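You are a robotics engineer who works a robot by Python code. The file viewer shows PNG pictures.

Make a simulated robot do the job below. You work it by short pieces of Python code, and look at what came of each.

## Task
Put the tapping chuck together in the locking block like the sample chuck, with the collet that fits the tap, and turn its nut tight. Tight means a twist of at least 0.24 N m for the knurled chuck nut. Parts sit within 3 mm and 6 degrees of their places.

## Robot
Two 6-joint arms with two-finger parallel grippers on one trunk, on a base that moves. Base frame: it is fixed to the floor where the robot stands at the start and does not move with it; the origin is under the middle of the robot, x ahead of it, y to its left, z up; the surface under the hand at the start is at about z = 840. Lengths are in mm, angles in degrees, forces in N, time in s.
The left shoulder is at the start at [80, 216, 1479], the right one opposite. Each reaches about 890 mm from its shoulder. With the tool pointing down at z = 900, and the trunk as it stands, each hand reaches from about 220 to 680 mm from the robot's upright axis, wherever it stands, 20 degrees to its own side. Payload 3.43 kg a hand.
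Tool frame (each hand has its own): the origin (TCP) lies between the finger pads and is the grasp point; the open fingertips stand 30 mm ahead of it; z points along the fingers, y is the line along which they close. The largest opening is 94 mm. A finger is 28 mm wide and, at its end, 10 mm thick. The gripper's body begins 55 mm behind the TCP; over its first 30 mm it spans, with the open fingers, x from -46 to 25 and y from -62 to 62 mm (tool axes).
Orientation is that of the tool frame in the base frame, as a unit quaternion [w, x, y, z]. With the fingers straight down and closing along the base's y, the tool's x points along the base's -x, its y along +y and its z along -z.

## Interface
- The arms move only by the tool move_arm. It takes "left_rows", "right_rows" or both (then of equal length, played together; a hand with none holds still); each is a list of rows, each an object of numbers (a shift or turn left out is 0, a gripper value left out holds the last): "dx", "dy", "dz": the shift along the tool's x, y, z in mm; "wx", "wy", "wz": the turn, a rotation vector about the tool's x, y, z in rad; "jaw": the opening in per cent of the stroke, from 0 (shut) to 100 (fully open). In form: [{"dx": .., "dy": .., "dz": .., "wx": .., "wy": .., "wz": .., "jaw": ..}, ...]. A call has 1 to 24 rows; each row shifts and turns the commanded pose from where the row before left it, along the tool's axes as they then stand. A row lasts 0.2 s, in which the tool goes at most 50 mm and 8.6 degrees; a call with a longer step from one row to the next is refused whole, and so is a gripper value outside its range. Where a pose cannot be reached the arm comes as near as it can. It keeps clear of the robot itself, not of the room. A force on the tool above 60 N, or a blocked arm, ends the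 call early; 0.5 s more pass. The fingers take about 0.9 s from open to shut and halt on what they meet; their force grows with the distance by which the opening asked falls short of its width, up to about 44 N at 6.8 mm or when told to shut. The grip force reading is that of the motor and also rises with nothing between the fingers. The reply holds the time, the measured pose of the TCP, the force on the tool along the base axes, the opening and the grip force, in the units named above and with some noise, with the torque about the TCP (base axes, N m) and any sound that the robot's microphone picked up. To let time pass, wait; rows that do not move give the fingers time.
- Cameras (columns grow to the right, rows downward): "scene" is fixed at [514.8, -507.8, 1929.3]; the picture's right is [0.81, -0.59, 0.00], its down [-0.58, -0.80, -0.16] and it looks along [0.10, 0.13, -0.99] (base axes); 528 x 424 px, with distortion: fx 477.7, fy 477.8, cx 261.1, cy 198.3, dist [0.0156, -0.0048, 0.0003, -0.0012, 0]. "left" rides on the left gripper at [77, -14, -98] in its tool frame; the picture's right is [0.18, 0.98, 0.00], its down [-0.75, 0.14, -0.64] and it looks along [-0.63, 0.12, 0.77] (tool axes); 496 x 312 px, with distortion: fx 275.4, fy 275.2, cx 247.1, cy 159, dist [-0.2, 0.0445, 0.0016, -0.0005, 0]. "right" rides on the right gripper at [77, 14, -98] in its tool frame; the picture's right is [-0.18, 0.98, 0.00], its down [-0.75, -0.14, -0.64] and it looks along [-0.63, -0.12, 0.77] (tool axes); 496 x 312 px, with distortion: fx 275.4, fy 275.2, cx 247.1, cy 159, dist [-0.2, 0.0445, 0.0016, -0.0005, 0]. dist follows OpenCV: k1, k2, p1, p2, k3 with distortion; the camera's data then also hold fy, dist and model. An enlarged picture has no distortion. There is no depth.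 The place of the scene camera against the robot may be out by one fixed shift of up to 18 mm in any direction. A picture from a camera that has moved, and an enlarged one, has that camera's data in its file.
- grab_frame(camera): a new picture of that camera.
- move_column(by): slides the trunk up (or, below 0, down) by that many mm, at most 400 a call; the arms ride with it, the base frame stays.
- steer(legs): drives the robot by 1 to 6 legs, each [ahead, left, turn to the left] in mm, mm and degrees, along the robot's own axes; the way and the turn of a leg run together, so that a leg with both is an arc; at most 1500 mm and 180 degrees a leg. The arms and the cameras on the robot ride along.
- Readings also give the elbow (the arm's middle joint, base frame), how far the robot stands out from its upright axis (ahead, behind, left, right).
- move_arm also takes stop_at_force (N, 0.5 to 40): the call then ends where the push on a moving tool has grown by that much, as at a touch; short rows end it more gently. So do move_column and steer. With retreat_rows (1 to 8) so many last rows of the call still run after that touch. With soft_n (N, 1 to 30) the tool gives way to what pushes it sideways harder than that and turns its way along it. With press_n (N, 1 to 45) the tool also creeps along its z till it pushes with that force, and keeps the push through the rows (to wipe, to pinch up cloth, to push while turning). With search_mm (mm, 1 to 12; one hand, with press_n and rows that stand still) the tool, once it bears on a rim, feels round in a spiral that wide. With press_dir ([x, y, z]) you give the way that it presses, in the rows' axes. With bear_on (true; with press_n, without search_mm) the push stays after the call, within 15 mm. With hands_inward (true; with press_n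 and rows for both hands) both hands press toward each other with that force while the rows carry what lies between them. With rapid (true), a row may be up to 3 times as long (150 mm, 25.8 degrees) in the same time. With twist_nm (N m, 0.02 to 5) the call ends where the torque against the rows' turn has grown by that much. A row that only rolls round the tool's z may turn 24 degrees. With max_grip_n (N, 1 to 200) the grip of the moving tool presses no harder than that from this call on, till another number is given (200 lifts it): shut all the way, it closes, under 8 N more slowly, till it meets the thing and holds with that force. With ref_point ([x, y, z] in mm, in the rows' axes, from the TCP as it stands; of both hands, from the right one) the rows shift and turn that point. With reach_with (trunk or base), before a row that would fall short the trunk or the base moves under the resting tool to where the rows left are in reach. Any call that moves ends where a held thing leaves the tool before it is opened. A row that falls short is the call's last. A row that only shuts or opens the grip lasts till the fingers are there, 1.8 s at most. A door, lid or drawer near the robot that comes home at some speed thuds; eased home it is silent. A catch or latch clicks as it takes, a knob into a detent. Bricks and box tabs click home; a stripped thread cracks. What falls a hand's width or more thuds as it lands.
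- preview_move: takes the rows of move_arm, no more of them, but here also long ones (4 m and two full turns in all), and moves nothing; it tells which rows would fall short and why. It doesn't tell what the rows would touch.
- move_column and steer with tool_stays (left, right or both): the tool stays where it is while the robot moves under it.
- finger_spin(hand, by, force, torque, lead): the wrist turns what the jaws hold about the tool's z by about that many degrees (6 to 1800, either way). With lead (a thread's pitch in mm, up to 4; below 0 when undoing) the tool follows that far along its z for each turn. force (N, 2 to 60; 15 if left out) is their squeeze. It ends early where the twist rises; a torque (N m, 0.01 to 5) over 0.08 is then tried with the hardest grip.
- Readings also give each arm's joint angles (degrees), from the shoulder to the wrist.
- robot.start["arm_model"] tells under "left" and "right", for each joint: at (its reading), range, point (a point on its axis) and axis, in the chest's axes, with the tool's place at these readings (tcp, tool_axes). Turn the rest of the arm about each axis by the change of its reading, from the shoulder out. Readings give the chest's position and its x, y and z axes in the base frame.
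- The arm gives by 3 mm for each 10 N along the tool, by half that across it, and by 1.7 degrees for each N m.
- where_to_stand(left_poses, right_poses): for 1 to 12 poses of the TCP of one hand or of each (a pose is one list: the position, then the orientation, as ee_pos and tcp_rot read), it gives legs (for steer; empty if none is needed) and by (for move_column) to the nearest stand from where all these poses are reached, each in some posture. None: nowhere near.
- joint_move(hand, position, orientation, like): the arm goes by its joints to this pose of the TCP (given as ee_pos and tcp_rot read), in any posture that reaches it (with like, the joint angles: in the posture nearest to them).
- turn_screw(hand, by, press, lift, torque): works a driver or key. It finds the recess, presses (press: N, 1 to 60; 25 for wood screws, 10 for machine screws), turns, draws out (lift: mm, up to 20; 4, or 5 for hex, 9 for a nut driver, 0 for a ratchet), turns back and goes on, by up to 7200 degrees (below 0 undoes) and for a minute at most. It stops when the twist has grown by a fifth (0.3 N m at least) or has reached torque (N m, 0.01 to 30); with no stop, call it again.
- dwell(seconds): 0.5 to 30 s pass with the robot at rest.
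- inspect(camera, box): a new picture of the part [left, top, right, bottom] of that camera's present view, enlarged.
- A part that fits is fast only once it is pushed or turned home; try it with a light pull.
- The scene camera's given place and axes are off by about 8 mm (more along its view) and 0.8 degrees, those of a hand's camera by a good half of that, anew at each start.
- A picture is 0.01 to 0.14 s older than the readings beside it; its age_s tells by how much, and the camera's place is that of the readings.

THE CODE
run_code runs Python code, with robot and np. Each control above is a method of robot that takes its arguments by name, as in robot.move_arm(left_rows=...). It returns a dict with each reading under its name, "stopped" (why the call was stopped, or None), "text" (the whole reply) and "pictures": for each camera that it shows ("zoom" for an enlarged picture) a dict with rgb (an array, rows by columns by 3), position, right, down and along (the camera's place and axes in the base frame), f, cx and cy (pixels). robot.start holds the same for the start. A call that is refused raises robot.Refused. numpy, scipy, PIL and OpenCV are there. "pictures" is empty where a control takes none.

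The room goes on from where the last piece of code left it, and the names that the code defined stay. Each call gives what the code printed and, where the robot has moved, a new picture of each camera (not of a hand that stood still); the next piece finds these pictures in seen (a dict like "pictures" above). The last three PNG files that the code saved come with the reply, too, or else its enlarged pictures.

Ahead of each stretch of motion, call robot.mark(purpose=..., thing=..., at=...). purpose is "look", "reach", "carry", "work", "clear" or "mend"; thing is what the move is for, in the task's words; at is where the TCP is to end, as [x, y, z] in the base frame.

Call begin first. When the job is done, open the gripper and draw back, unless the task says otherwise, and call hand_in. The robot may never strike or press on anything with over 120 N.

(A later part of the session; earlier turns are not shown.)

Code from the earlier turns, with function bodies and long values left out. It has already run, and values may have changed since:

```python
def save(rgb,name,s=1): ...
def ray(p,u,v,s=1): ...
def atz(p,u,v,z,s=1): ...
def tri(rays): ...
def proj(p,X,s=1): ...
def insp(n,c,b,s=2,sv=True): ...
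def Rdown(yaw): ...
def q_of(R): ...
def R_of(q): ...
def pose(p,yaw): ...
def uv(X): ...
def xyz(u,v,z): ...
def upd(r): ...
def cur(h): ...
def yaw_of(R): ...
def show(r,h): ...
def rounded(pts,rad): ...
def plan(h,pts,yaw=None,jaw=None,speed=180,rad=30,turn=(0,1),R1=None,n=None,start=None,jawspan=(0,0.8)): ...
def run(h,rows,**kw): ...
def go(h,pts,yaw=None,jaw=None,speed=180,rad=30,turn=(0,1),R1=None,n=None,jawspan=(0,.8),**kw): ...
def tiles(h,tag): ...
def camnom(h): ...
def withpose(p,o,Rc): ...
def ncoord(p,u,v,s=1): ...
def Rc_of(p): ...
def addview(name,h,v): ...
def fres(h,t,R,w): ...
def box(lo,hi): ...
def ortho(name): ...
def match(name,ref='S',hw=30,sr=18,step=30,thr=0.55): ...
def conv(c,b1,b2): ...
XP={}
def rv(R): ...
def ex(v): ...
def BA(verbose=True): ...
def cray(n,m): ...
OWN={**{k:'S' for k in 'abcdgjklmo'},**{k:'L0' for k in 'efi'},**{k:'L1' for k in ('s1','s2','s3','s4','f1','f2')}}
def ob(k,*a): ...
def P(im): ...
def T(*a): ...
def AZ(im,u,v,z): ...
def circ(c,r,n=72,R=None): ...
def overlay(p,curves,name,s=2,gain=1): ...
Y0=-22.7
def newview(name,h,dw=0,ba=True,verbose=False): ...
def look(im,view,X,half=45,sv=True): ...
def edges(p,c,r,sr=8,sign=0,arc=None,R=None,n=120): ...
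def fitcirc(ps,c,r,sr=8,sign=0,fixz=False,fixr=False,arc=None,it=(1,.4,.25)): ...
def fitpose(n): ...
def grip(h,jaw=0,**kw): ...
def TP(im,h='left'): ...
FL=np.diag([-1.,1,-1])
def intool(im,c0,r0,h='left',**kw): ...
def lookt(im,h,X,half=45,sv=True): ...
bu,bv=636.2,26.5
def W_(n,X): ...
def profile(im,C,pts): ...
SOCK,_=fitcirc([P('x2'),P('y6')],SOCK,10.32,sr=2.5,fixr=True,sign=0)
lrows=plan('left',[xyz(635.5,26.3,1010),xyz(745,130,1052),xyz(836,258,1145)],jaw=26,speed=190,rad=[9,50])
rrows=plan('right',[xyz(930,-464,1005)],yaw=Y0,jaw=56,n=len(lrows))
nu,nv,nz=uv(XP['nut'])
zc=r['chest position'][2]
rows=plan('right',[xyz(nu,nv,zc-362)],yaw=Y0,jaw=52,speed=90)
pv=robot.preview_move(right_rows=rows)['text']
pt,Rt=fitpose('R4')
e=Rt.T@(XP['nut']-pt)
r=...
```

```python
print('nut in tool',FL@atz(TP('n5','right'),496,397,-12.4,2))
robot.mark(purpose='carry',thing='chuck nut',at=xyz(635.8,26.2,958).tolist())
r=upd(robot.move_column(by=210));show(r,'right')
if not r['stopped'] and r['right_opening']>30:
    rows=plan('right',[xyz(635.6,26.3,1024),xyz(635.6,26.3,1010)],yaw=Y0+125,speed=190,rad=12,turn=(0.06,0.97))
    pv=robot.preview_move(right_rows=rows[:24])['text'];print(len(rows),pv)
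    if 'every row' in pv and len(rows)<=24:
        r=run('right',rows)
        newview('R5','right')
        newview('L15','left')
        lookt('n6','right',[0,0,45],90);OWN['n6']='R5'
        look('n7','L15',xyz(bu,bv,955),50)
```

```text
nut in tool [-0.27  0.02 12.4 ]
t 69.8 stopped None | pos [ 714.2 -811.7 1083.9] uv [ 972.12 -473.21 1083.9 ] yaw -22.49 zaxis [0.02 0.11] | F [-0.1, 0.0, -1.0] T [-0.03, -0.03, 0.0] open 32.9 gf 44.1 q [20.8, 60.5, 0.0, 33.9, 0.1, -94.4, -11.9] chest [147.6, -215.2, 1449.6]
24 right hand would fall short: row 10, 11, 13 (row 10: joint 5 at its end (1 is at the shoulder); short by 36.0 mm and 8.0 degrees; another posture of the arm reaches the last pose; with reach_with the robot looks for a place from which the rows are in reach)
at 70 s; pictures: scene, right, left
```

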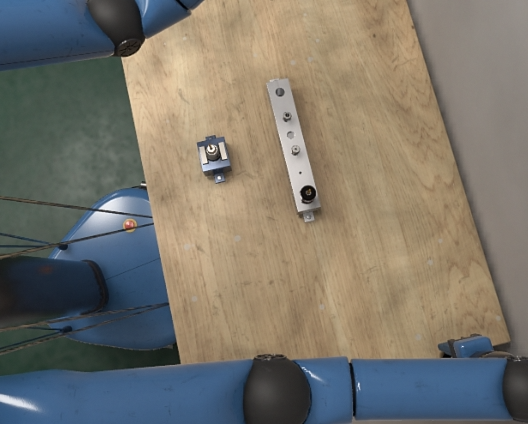

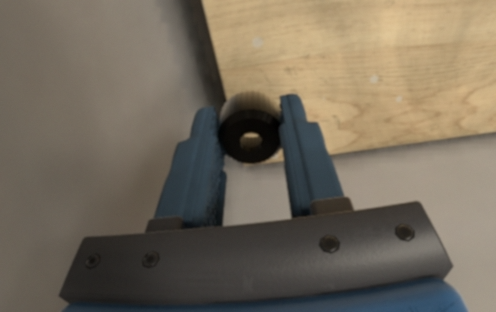

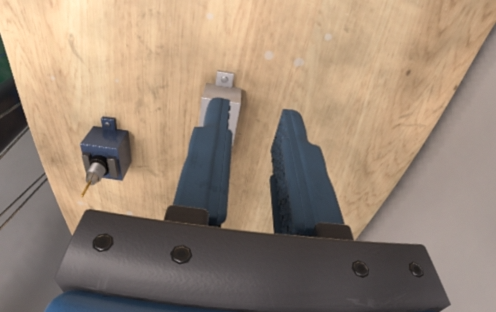

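```python
rows=plan('right',[xyz(815,-170,1028),xyz(635.6,26.3,1020),xyz(635.6,26.3,1009)],yaw=Y0+120,speed=200,rad=[120,9],turn=(0.06,0.98))
pv=robot.preview_move(right_rows=rows[:24])['text'];print(len(rows),pv)
if 'every row' in pv and len(rows)<=24:
    r=run('right',rows)
    newview('R5','right')
    newview('L15','left')
    lookt('n6','right',[0,0,45],90);OWN['n6']='R5'
    look('n7','L15',xyz(bu,bv,955),50)
```

```text
23 every row is in reach
t 74.7 stopped None | pos [ 595.3 -220.5 1009.3] uv [ 634.28   26.31 1009.3 ] yaw 97.13 zaxis [-0.07 -0.25] | F [0.8, 0.0, -0.8] T [0.0, 0.02, 0.0] open 32.9 gf 44.1 q [-41.5, 22.2, 0.0, 90.2, -0.2, -112.6, -69.1] chest [147.1, -215.0, 1449.7]
R5 cam in tool [ 76.44  14.32 -98.46] [ 76.44  14.32 -98.46]
R5 71 [1.11 2.17 0.97] [0.5  0.66 0.02]
sd left [0.19 0.16 0.35 0.46 0.48 0.71] right [0.26 0.2  0.39 0.7  0.8  0.85] zt 0.3699173282012612
R5 tcp meas [ 634.18   26.37 1009.39] fit [ 634.45   26.66 1009.26] yaw 119.81 tilt uv [ 0.03 -0.27]
L15 cam in tool [ 77.41 -13.26 -99.71] [ 77.41 -13.26 -99.71]
L15 327 [ 0.14 -0.23  0.96] [0.53 0.38 0.02]
sd left [0.19 0.15 0.35 0.43 0.45 0.68] right [0.26 0.2  0.39 0.7  0.79 0.83] zt 0.36248402989508366
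L15 tcp meas [ 836.23  260.35 1115.68] fit [ 835.94  259.9  1114.96] yaw -90.05 tilt uv [-0.04  0.01]
at 75 s; pictures: scene, right, n6.png, n7.png
```

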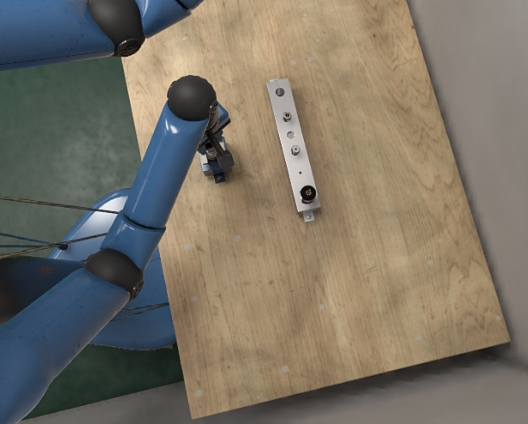

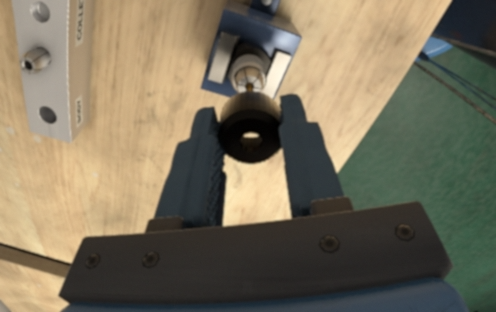

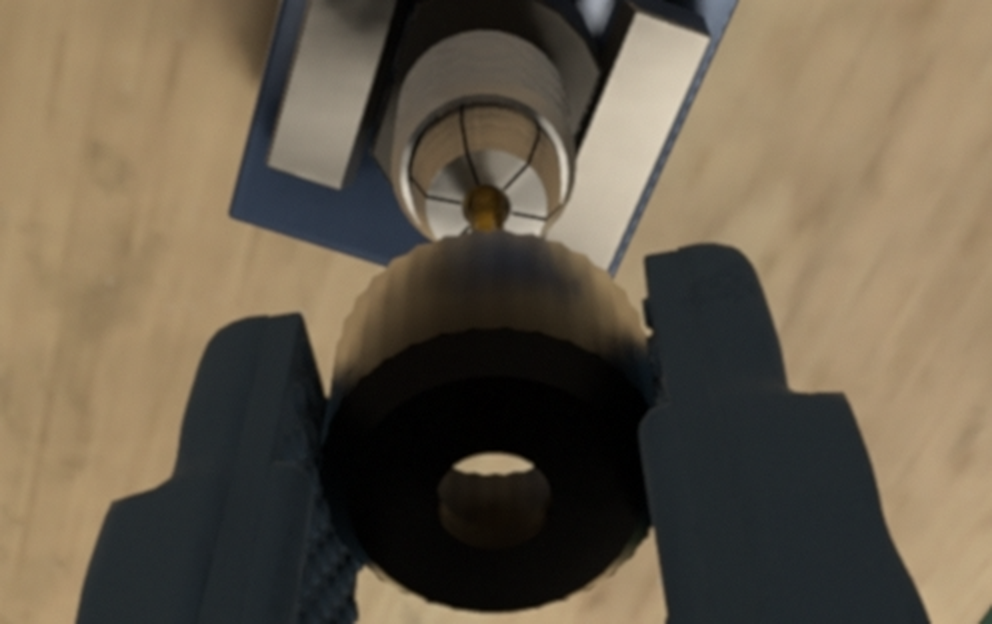

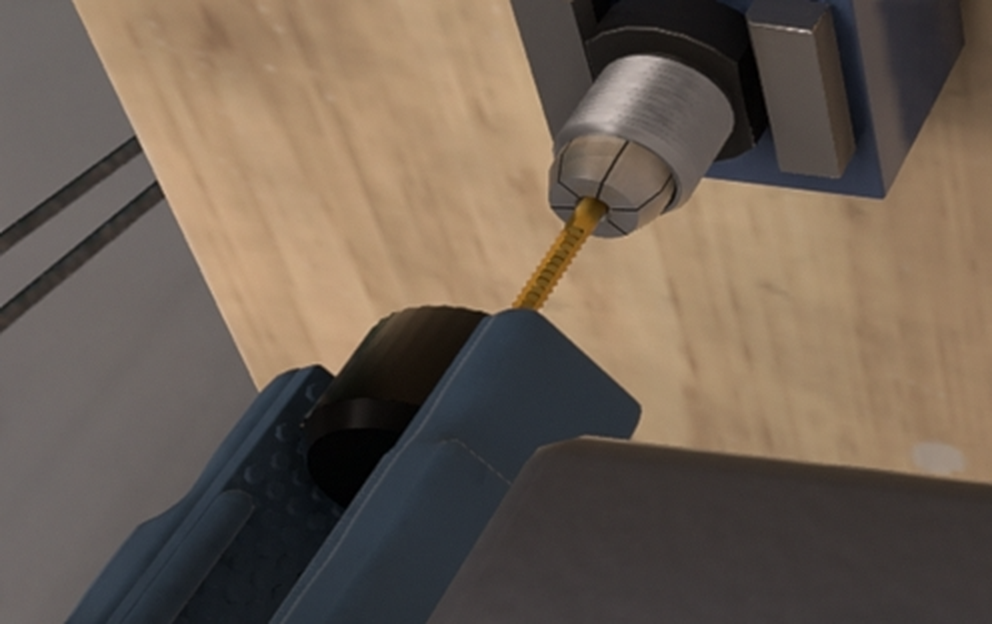

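```python
ob('bore',('z1',532,425),('z2',490,351),('n6',486,208),('y6',472,266),('n7',592,209));ob('blkTR',('n6',228,216));ob('blkBR',('n7',884,198),('z2',831,356))
BA(False)
SOCK,_=fitcirc([P('x2'),P('y6')],SOCK,10.32,sr=2.5,fixr=True,sign=0)
NT=FL@atz(TP('n6','right'),494,499,-12.4,2);print('nut',NT,uv(W_('R5',NT)),'bore',uv(XP['bore']),AZ('n6',486,208,XP['bore'][2]))
R1=Rdown(Y0+120);off=R1@np.r_[NT[:2],0]
ax=(SOCK*.7+XP['bore']*.3)-off;print(uv(ax))
rows=plan('right',[np.r_[ax[:2],998],np.r_[ax[:2],963.5]],yaw=Y0+120,speed=25,rad=3,start=fitpose('R5'))
r=run('right',rows,stop_at_force=4)
newview('R6','right')
print('nut',uv(W_('R6',NT+[0,0,24])),'sock',uv(SOCK))
lookt('n8','right',[0,0,25],90);OWN['n8']='R6'
look('n9','L15',xyz(bu,bv,935),42)
```

```text
sd left [0.19 0.15 0.34 0.43 0.44 0.67] right [0.25 0.19 0.38 0.68 0.77 0.83] zt 0.35792935980788665
circle [635.8   26.09 924.15] r 10.32 n [107, 60] med px 0.29
nut [-0.1  -0.11 12.4 ] [634.6   26.7  996.87] bore [635.34  26.24 933.79] [635.27  26.33 933.79]
[635.62  25.99 927.04]
t 77.8 stopped None | pos [ 597.8 -221.3  963.2] uv [636.89  26.54 963.2 ] yaw 97.29 zaxis [-0.08 -0.09] | F [-0.4, 0.6, -0.3] T [0.0, 0.01, 0.0] open 32.9 gf 43.9 q [-41.1, 20.6, 0.0, 84.3, 0.0, -104.9, -69.7] chest [147.1, -214.9, 1449.7]
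R6 cam in tool [ 76.79  14.8  -98.48] [ 76.79  14.8  -98.48]
R6 28 [0.97 1.08 0.97] [0.52 1.06 0.01]
sd left [0.18 0.15 0.33 0.43 0.44 0.66] right [0.23 0.19 0.36 0.65 0.74 0.78] zt 0.34328576856619236
R6 tcp meas [636.7   26.39 963.34] fit [636.74  25.7  963.51] yaw 120.07 tilt uv [-0.   -0.07]
nut [636.79  25.79 927.11] sock [635.8   26.09 924.15]
at 78 s; pictures: scene, right, n8.png, n9.png
```

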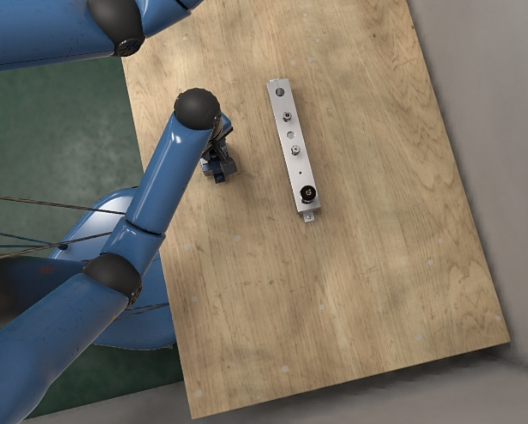

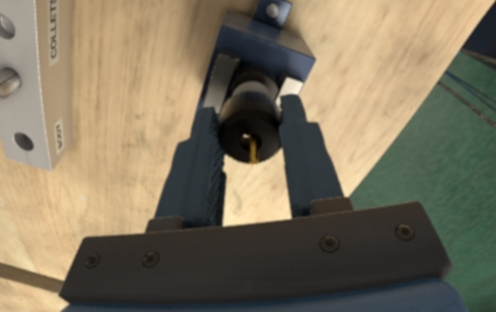

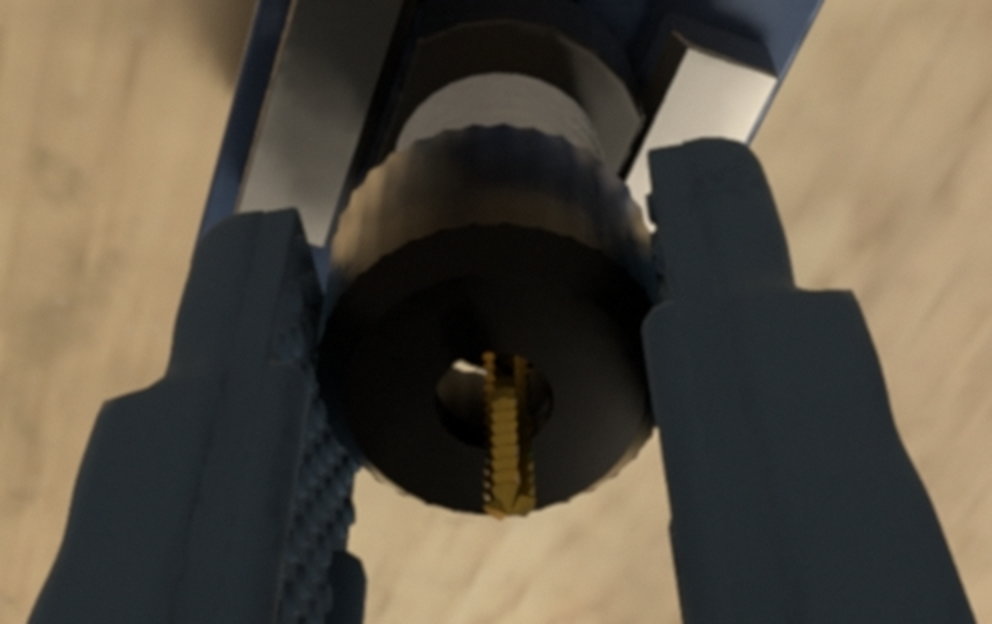

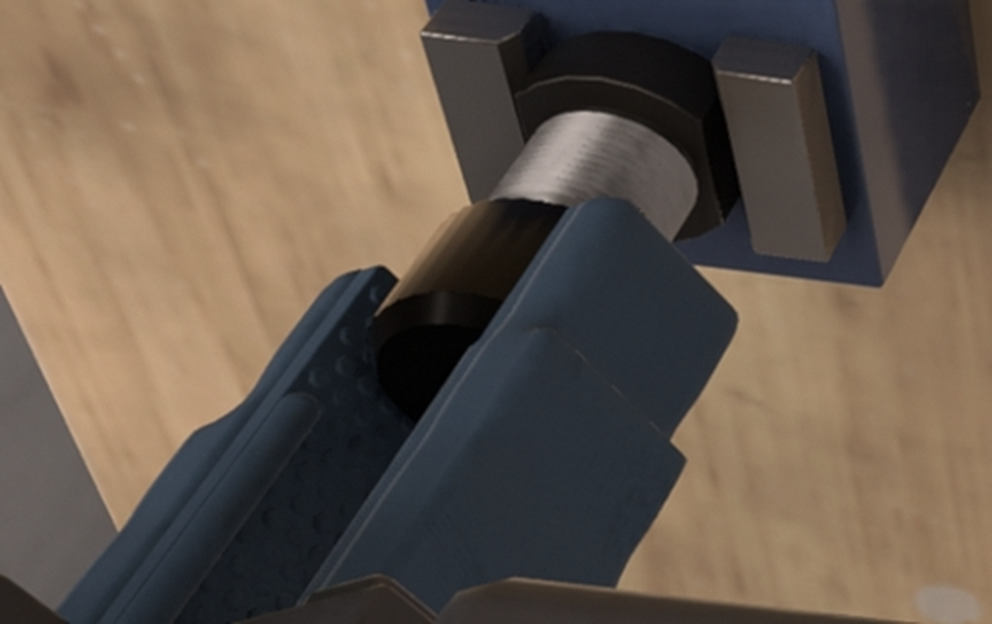

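```python
pt,Rt=fitpose('R6');e=Rt.T@(SOCK-W_('R6',NT+[0,0,24]));print(e)
rows=[dict(dx=float(e[0]*.45),dy=float(e[1]*.45),dz=1.)]*2+[dict(dz=1.3)]*10
r=run('right',rows,stop_at_force=4)
newview('R7','right')
print('nut',uv(W_('R7',NT+[0,0,24])),'sock',uv(SOCK))
lookt('n10','right',[0,0,25],90);OWN['n10']='R7'
look('n11','L15',xyz(bu,bv,935),42)
```

```text
[-0.75  0.7   2.96]
t 80.0 stopped stopped in row 8 (right hand): the force on the tool changed by as much as was asked; the commanded pose now lies on the row's line, as far along as the tool got | pos [ 598.  -220.8  955.6] uv [636.89  27.08 955.6 ] yaw 97.29 zaxis [-0.08 -0.09] | F [0.3, 0.6, -2.0] T [0.0, 0.05, -0.03] open 32.9 gf 43.5 q [-41.2, 20.4, 0.0, 83.0, 0.0, -103.5, -69.6] chest [147.1, -214.8, 1449.7]
R7 cam in tool [ 76.25  16.64 -97.57] [ 76.25  16.64 -97.57]
R7 26 [0.71 1.06 0.96] [0.41 0.75 0.01]
sd left [0.17 0.15 0.31 0.43 0.44 0.65] right [0.22 0.18 0.34 0.62 0.71 0.75] zt 0.3277134937547162
R7 tcp meas [635.75  26.65 955.26] fit [635.74  26.34 955.23] yaw 120.08 tilt uv [ 0.01 -0.1 ]
nut [635.8   26.42 918.83] sock [635.8   26.09 924.15]
at 80 s; pictures: scene, right, n10.png, n11.png
```

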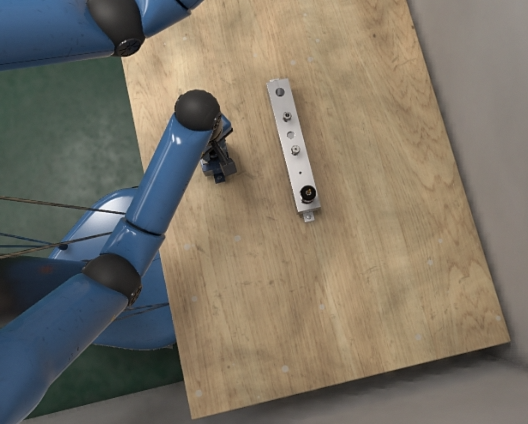

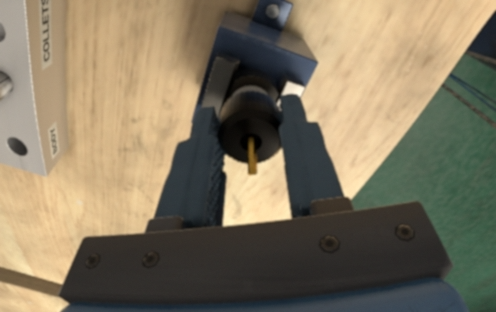

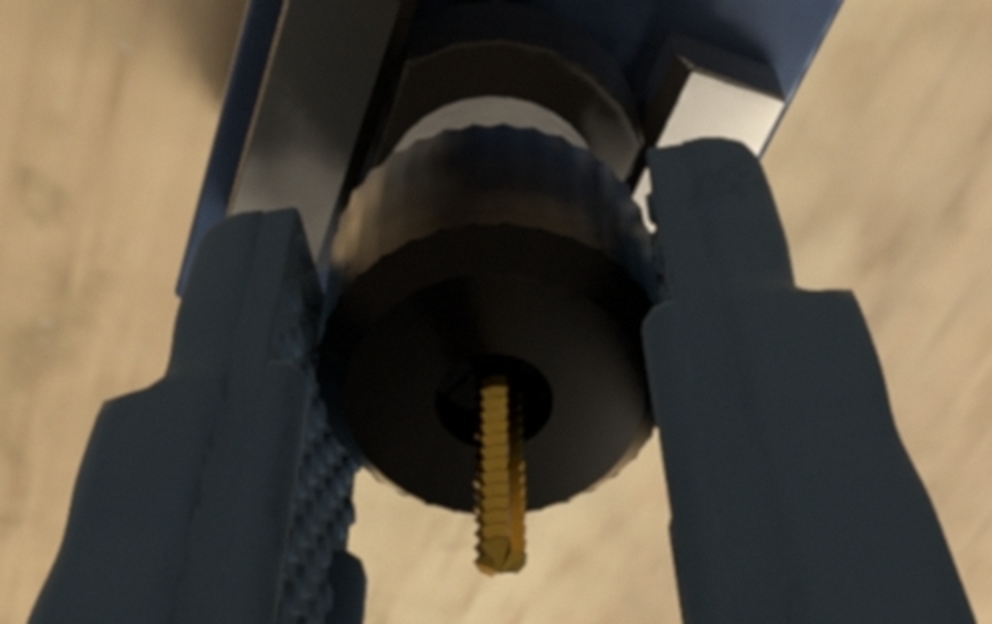

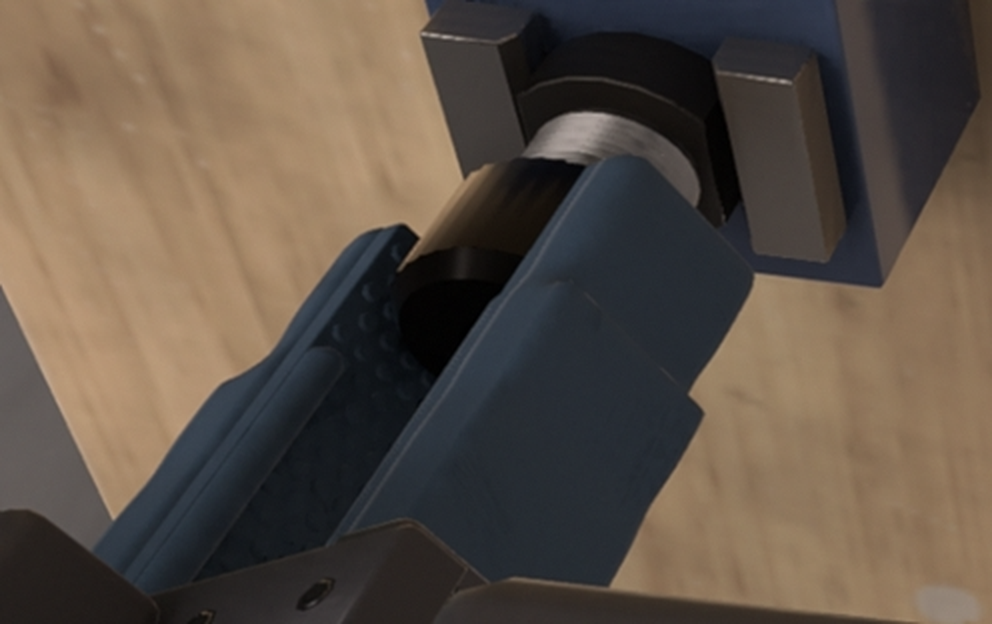

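```python
robot.mark(purpose='work',thing='chuck nut',at=xyz(635.8,26.2,948).tolist())
rows=[dict(wz=float(np.radians(a))) for a in [4,10,16]+[20]*9+[12,6]]
r=run('right',rows,press_n=5,twist_nm=0.15);print(r['text'])
newview('R8','right')
print('nut',uv(W_('R8',NT+[0,0,24])))
lookt('n12','right',[0,0,25],90);OWN['n12']='R8'
look('n13','L15',xyz(bu,bv,935),42)
```

```text
t 83.4 stopped None | pos [ 597.4 -220.3  953.7] uv [636.14  27.31 953.7 ] yaw -130.71 zaxis [0. 0.] | F [0.2, 0.5, 3.2] T [0.02, 0.06, 0.03] open 32.9 gf 44.5 q [-41.2, 20.3, 0.0, 83.0, 0.0, -103.3, 158.6] chest [145.2, -216.5, 1448.7]
time_s: 83.4
left_ee_pos: [870.9, -82.8, 1115.2]
left_tcp_rot: [0.0, 0.833, 0.553, -0.001]
left_ft_force: [0.4, -1.0, -0.6]
left_wrist_torque: [0.01, 0.06, -0.01]
left_opening: 26.2
left_gripper_force: 0.1
left_joint angles: [7.9, 47.7, 0.0, 65.0, 0.0, -112.6, -107.2]
left_elbow: [566.5, -53.6, 1234.2]
right_ee_pos: [597.4, -220.3, 953.7]
right_tcp_rot: [0.0, 0.909, 0.417, 0.0]
right_ft_force: [0.2, 0.5, 3.2]
right_wrist_torque: [0.02, 0.06, 0.03]
right_opening: 32.9
right_gripper_force: 44.5
right_joint angles: [-41.2, 20.3, 0.0, 83.0, 0.0, -103.3, 158.6]
right_elbow: [314.9, -367.6, 1118.5]
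right joints allow a turn about the tool's z of: [10.0, -330.0]
trunk travel left (down, up): [-781.0, 59.0]
robot x, y, heading: [146.0, -216.5, -13.2]
stands out: [726.0, 392.0, 402.0, 371.0]
chest position: [145.2, -216.5, 1448.7]
chest axes: [[0.9727, -0.2319, -0.0002], [0.2319, 0.9727, 0.0002], [0.0001, -0.0002, 1.0]]
stops so far: 1
R8 cam in tool [ 75.47  13.95 -98.2 ] [ 75.47  13.95 -98.2 ]
R8 43 [ 1.54 -1.91  0.96] [1.22 0.89 0.01]
sd left [0.17 0.15 0.31 0.43 0.44 0.65] right [0.2  0.17 0.33 0.59 0.67 0.74] zt 0.32142109486341897
R8 tcp meas [635.68  26.91 953.63] fit [636.03  26.36 954.15] yaw -107.90 tilt uv [0.03 0.01]
nut [635.91  26.31 917.75]
at 83 s; pictures: scene, right, n12.png, n13.png
```

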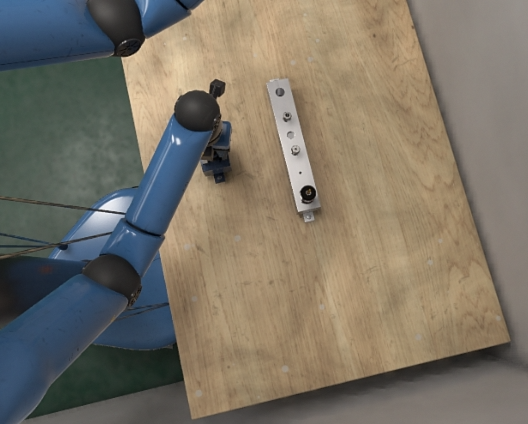

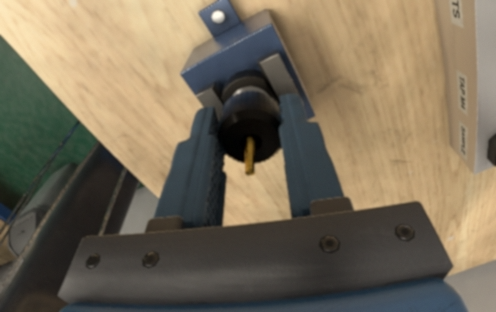

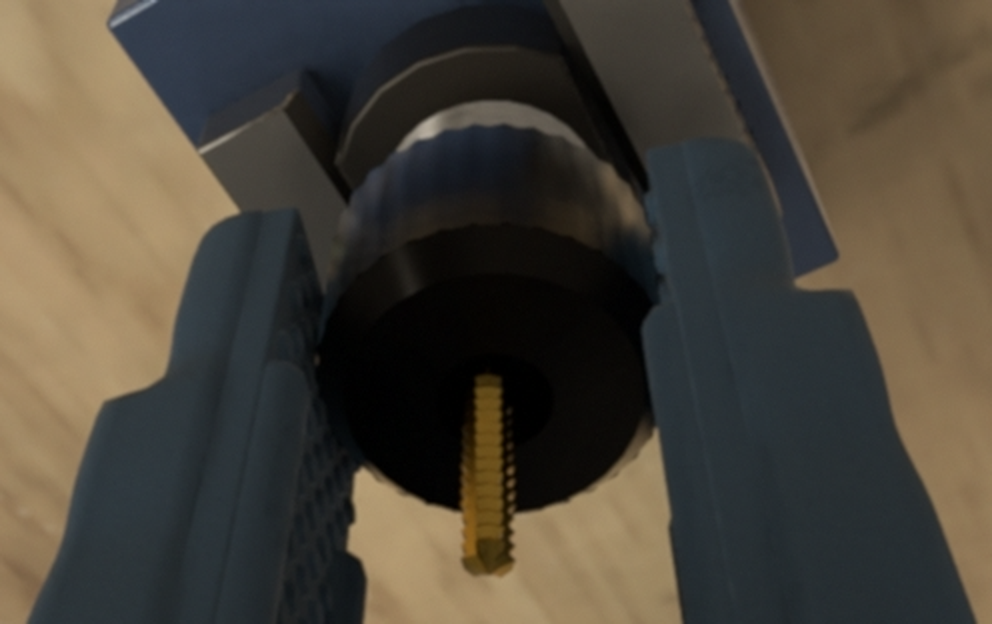

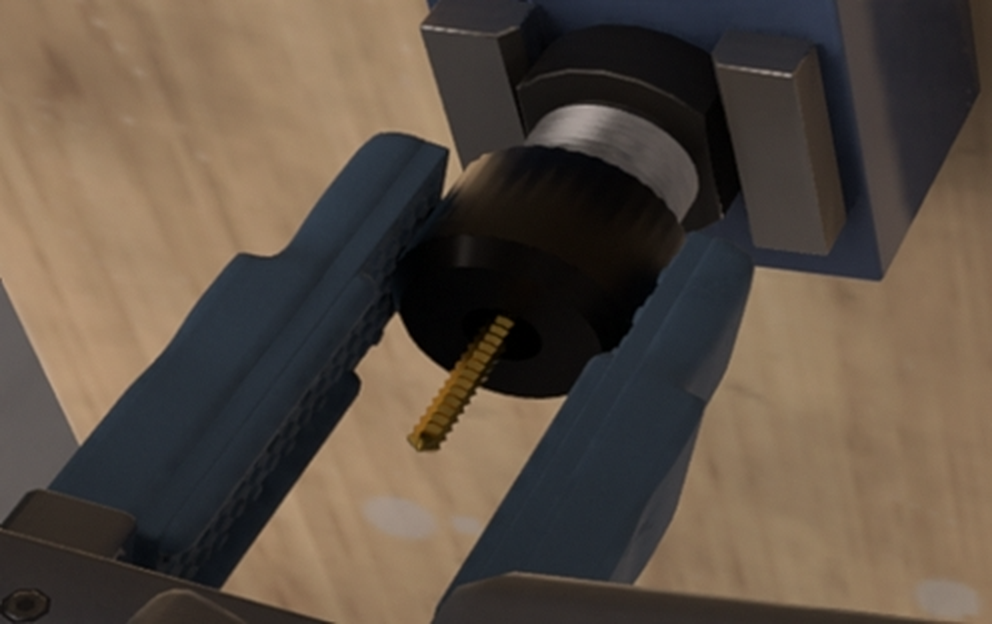

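```python
r=upd(robot.finger_spin(hand='right',by=1800,force=15,torque=0.36,lead=1.5));print(r['text']);show(r,'right')
newview('R9','right')
newview('L16','left')
lookt('n14','right',[0,0,20],90);OWN['n14']='R9'
look('n15','L16',xyz(bu,bv,935),42)
```

```text
time_s: 144.8
left_ee_pos: [871.2, -82.5, 1114.9]
left_tcp_rot: [0.0, 0.833, 0.553, -0.001]
left_ft_force: [-0.6, -0.1, -0.3]
left_mean force: [0.07, 0.19, 0.24]
left_wrist_torque: [0.03, -0.02, 0.01]
left_opening: 26.2
left_gripper_force: 0.1
left_joint angles: [7.9, 47.7, 0.0, 65.0, 0.0, -112.6, -107.2]
left_elbow: [566.5, -53.6, 1234.2]
right_ee_pos: [598.5, -221.1, 948.9]
right_tcp_rot: [-0.001, 0.695, 0.719, -0.001]
right_ft_force: [1.6, -1.0, 0.4]
right_mean force: [-0.16, -0.26, 0.49]
right_wrist_torque: [-0.01, -0.02, 0.0]
right_opening: 51.3
right_gripper_force: 0.2
right_joint angles: [-41.0, 20.4, 0.0, 82.0, 0.0, -102.5, 115.7]
right_elbow: [316.6, -365.0, 1124.9]
trunk travel left (down, up): [-781.0, 59.0]
robot x, y, heading: [146.0, -216.4, -13.2]
stands out: [726.0, 392.0, 402.0, 371.0]
chest position: [145.6, -216.1, 1448.7]
chest axes: [[0.9727, -0.2319, -0.0004], [0.2319, 0.9727, -0.0002], [0.0004, 0.0001, 1.0]]
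stops so far: 1
fingers rolled: 1213.0
strokes: 9
stopped: the twist at the wrist rose to the torque asked for
t 144.8 stopped the twist at the wrist rose to the torque asked for | pos [ 598.5 -221.1  948.9] uv [637.46  26.99 948.9 ] yaw -88.06 zaxis [-0.16 -0.  ] | F [1.6, -1.0, 0.4] T [-0.01, -0.02, 0.0] open 51.3 gf 0.2 q [-41.0, 20.4, 0.0, 82.0, 0.0, -102.5, 115.7] chest [145.6, -216.1, 1448.7]
R9 cam in tool [ 76.21  12.71 -98.73] [ 76.21  12.71 -98.73]
R9 27 [-0.49 -0.98  0.96] [0.28 0.43 0.01]
sd left [0.17 0.15 0.31 0.43 0.44 0.65] right [0.2  0.17 0.33 0.58 0.66 0.72] zt 0.31839360333737204
R9 tcp meas [636.87  26.46 949.15] fit [636.7   26.32 949.07] yaw -65.37 tilt uv [-0.14 -0.07]
L16 cam in tool [ 77.41 -13.26 -99.71] [ 77.41 -13.26 -99.71]
L16 325 [ 0.09 -0.33  0.97] [0.45 0.44 0.02]
sd left [0.17 0.15 0.31 0.41 0.42 0.62] right [0.2  0.17 0.32 0.58 0.65 0.7 ] zt 0.3142466101269134
L16 tcp meas [ 836.25  260.56 1115.58] fit [ 835.88  260.16 1115.05] yaw -90.05 tilt uv [-0.04 -0.  ]
at 145 s; pictures: scene, right, n14.png, n15.png
```

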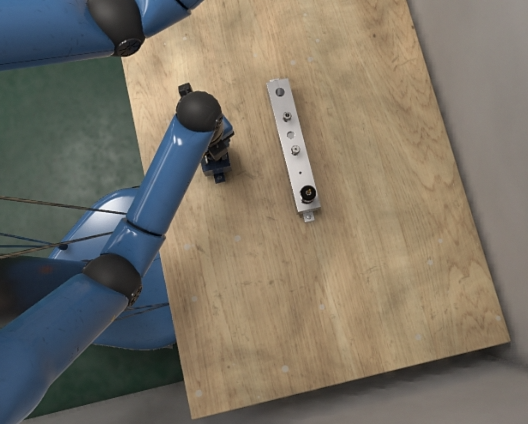

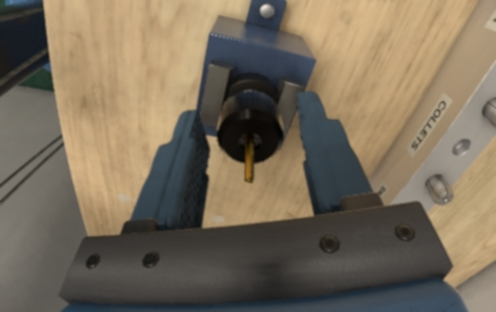

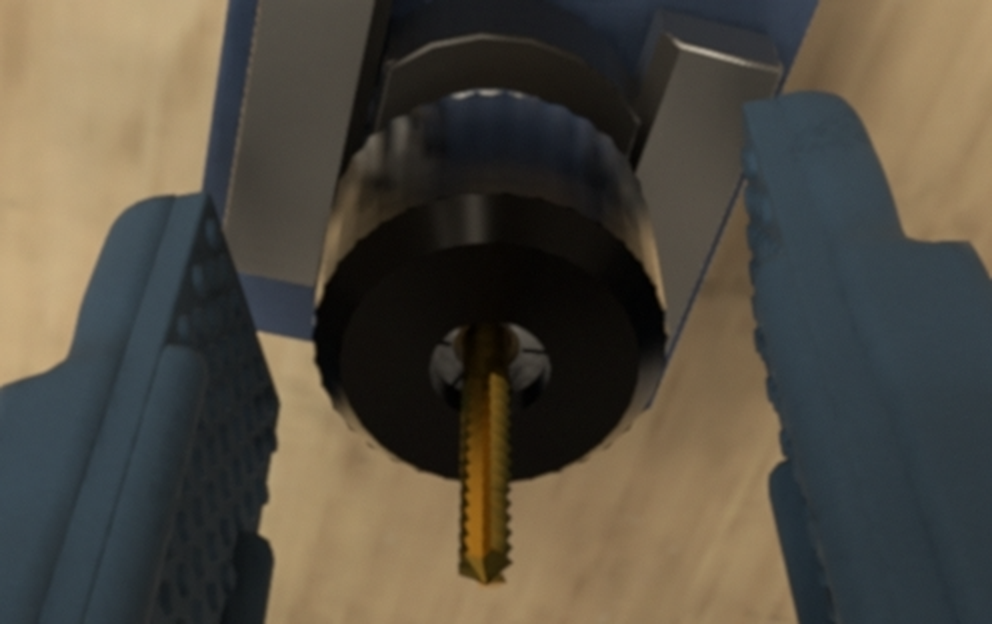

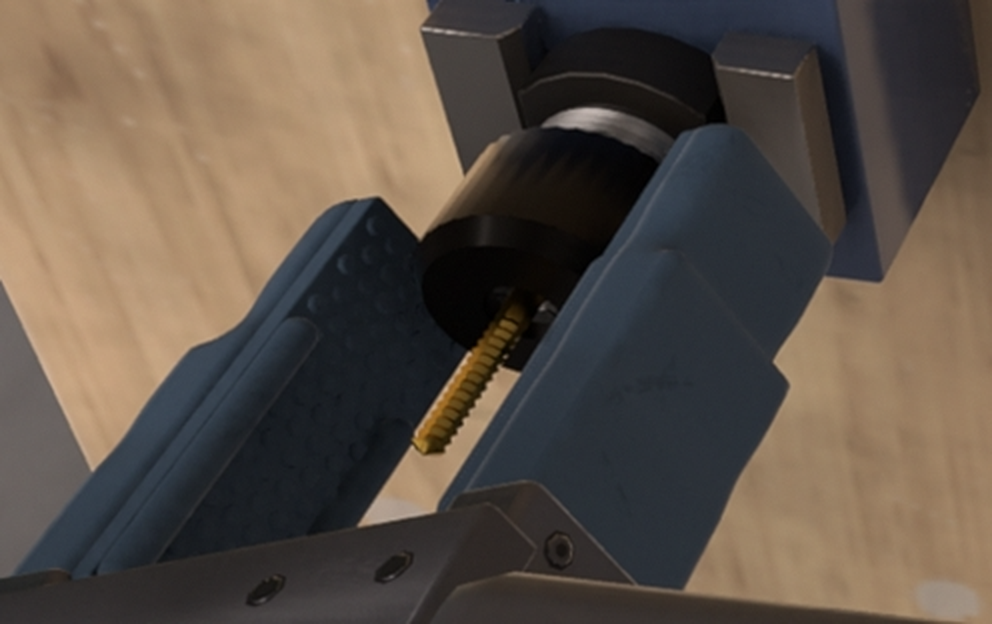

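```python
print('nut top',T(('n14',490,368),('n15',524,307)))
for z in (934.5,935.5,936.5): print(AZ('n14',490,368,z))
print('tap tip',T(('n14',485,580),('n15',427,446)))
print('sample nut top over rack',XP['samplehole'][2]-XP['taphole'][2],'block top',np.mean([XP[k][2] for k in('blkTL','blkTR','blkBL','blkBR')]))
c=xyz(635.8,26.2,935.6)
overlay(P('n15'),[circ(c,14),circ(c-[0,0,24],17),circ(c,5.5,24)],'o1.png',gain=2)
overlay(P('n14'),[circ(c,14),circ(c-[0,0,24],17),circ(c,5.5,24)],'o2.png',gain=2)
c=XP['samplehole']
overlay(P('y8'),[circ(c,14),circ(c-[0,0,24],17),circ(c,5.5,24)],'o3.png',gain=2)
```

```text
nut top (array([636.24,  26.08, 936.27]), [0.28, 0.28])
[636.7   24.51 934.5 ]
[636.51  25.22 935.5 ]
[636.32  25.93 936.5 ]
tap tip (array([635.78,  26.18, 964.44]), [0.47, 0.47])
sample nut top over rack 47.31916124429847 block top 890.0442051643447
at 145 s; pictures: o1.png, o2.png, o3.png
```

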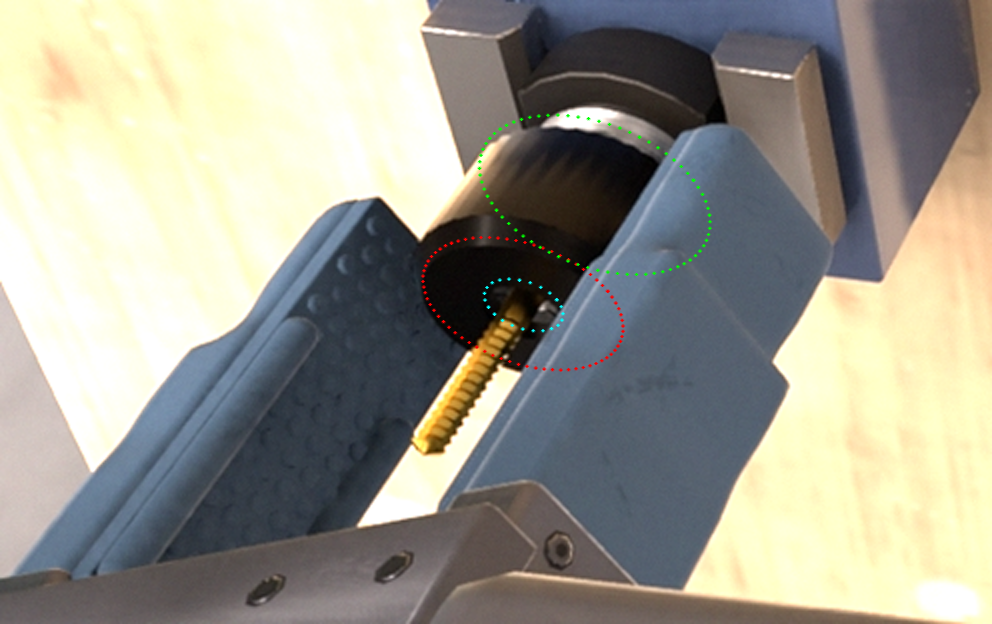

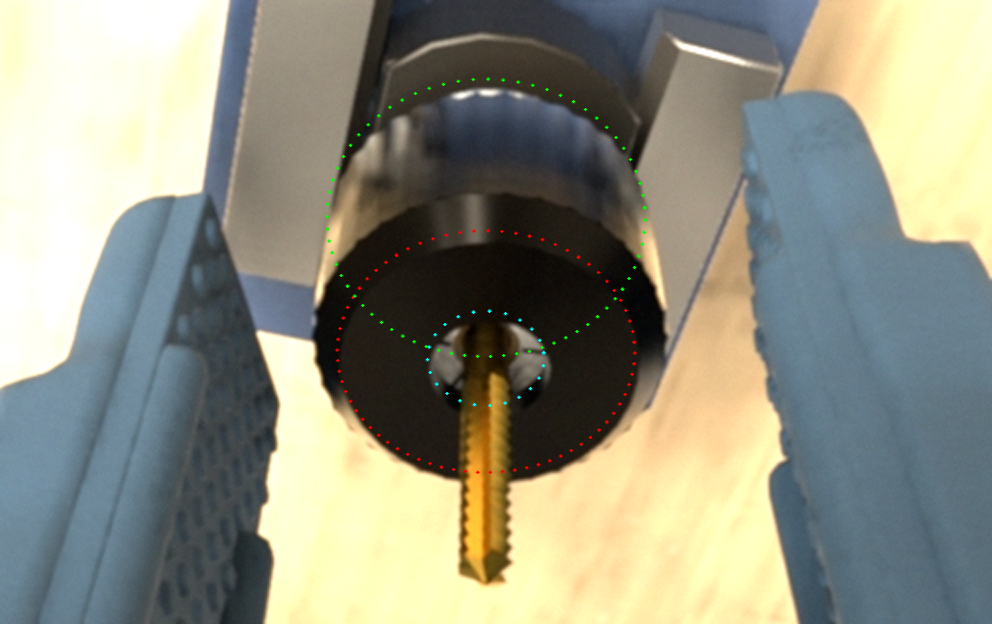

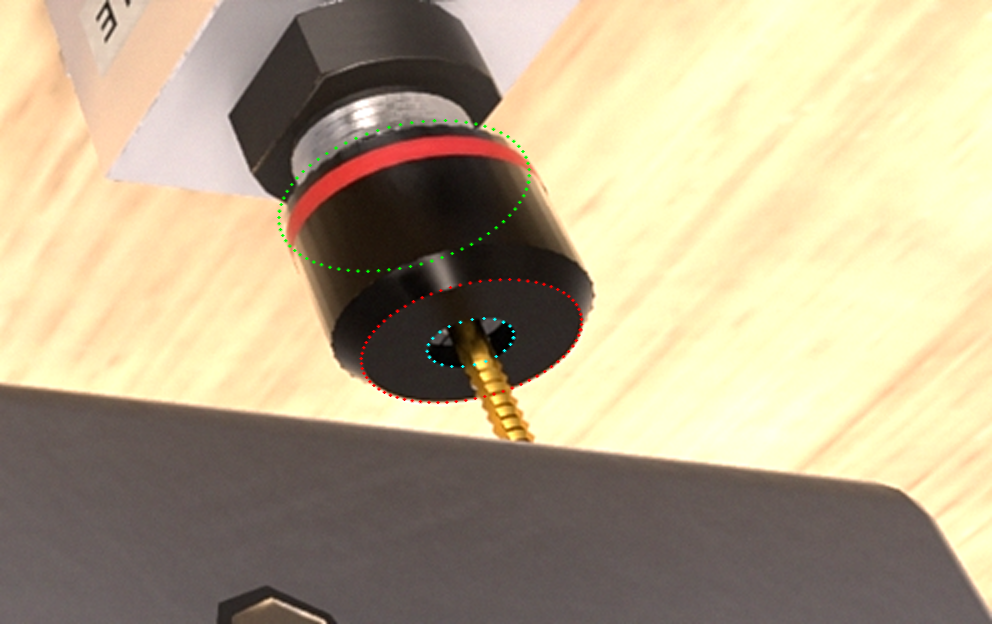

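```python
E=xyz(715,-95,1013)
robot.mark(purpose='clear',thing='chuck nut',at=E.tolist())
p0,_=cur('right')
rows=plan('right',[np.r_[p0[:2],1018],E],speed=130,rad=14)
pv=robot.preview_move(right_rows=rows)['text'];print(len(rows),pv)
if 'every row' in pv:
    r=run('right',rows)
    look('e1','L16',xyz(bu,bv,925),42)
    look('e2','S',xyz(bu,bv,925),24)
    insp('e3','scene',[210,70,390,225])
```

```text
12 every row is in reach
t 147.9 stopped None | pos [ 622.1 -362.7 1014.8] uv [ 713.88  -94.53 1014.8 ] yaw -88.06 zaxis [-0.16 -0.  ] | F [-0.5, 0.6, -0.2] T [0.01, 0.0, 0.0] open 51.3 gf 0.1 q [-23.6, 19.1, 0.0, 95.9, 0.0, -115.2, 98.2] chest [145.4, -216.2, 1448.7]
at 148 s; pictures: scene, right, e1.png, e2.png, e3.png
```

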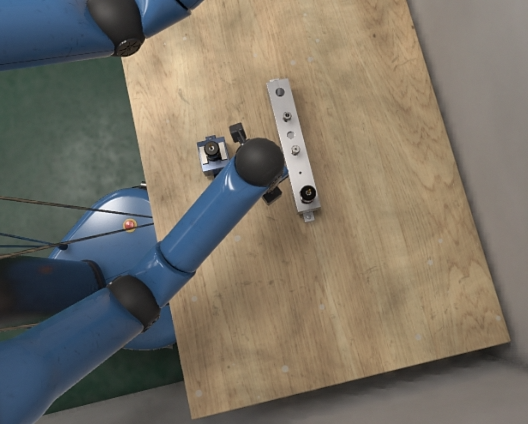

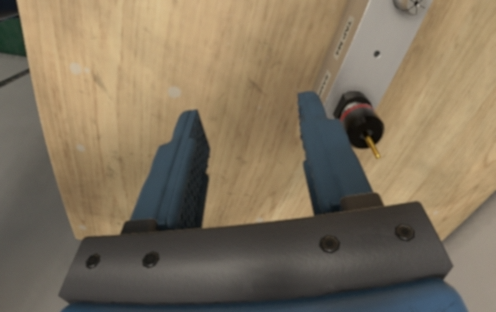

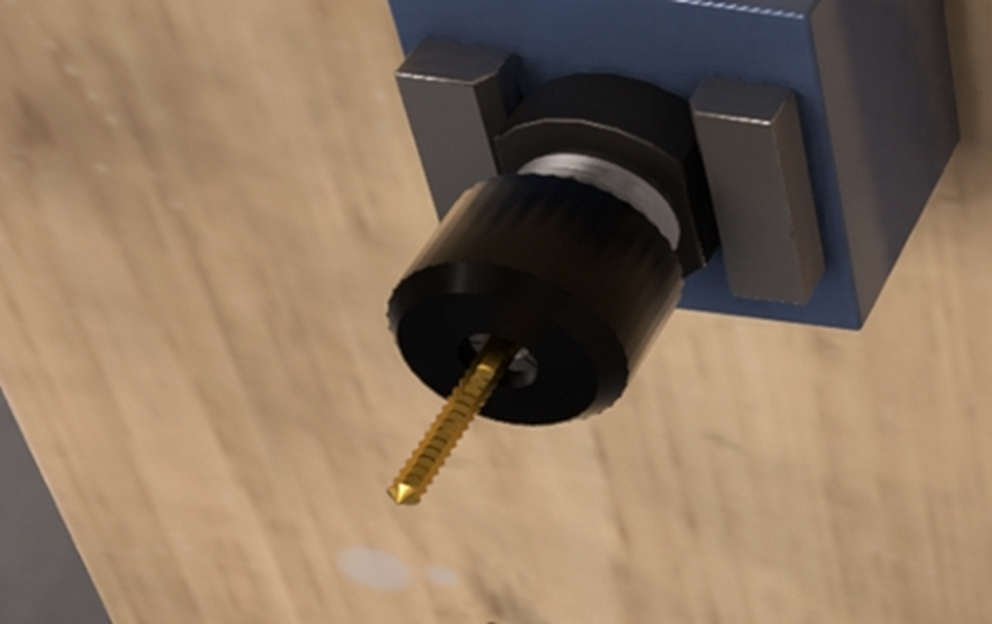

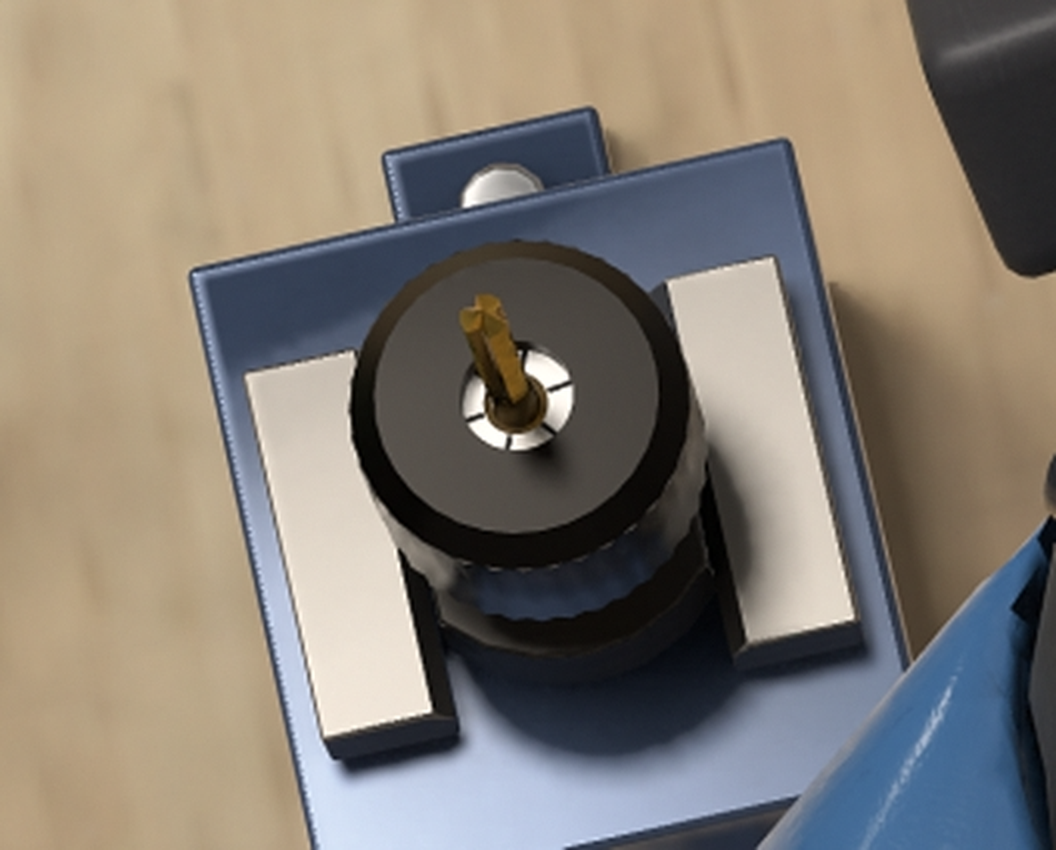

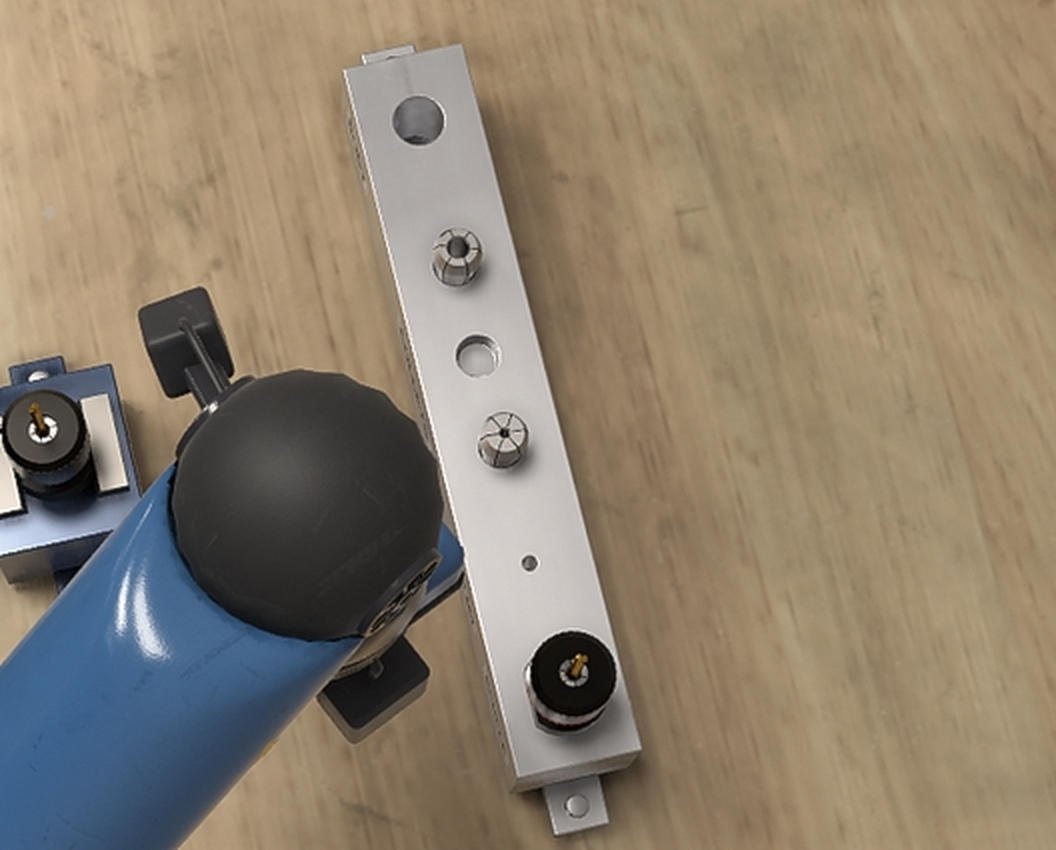

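Request:
hand_in()

```text
Handed in.
```

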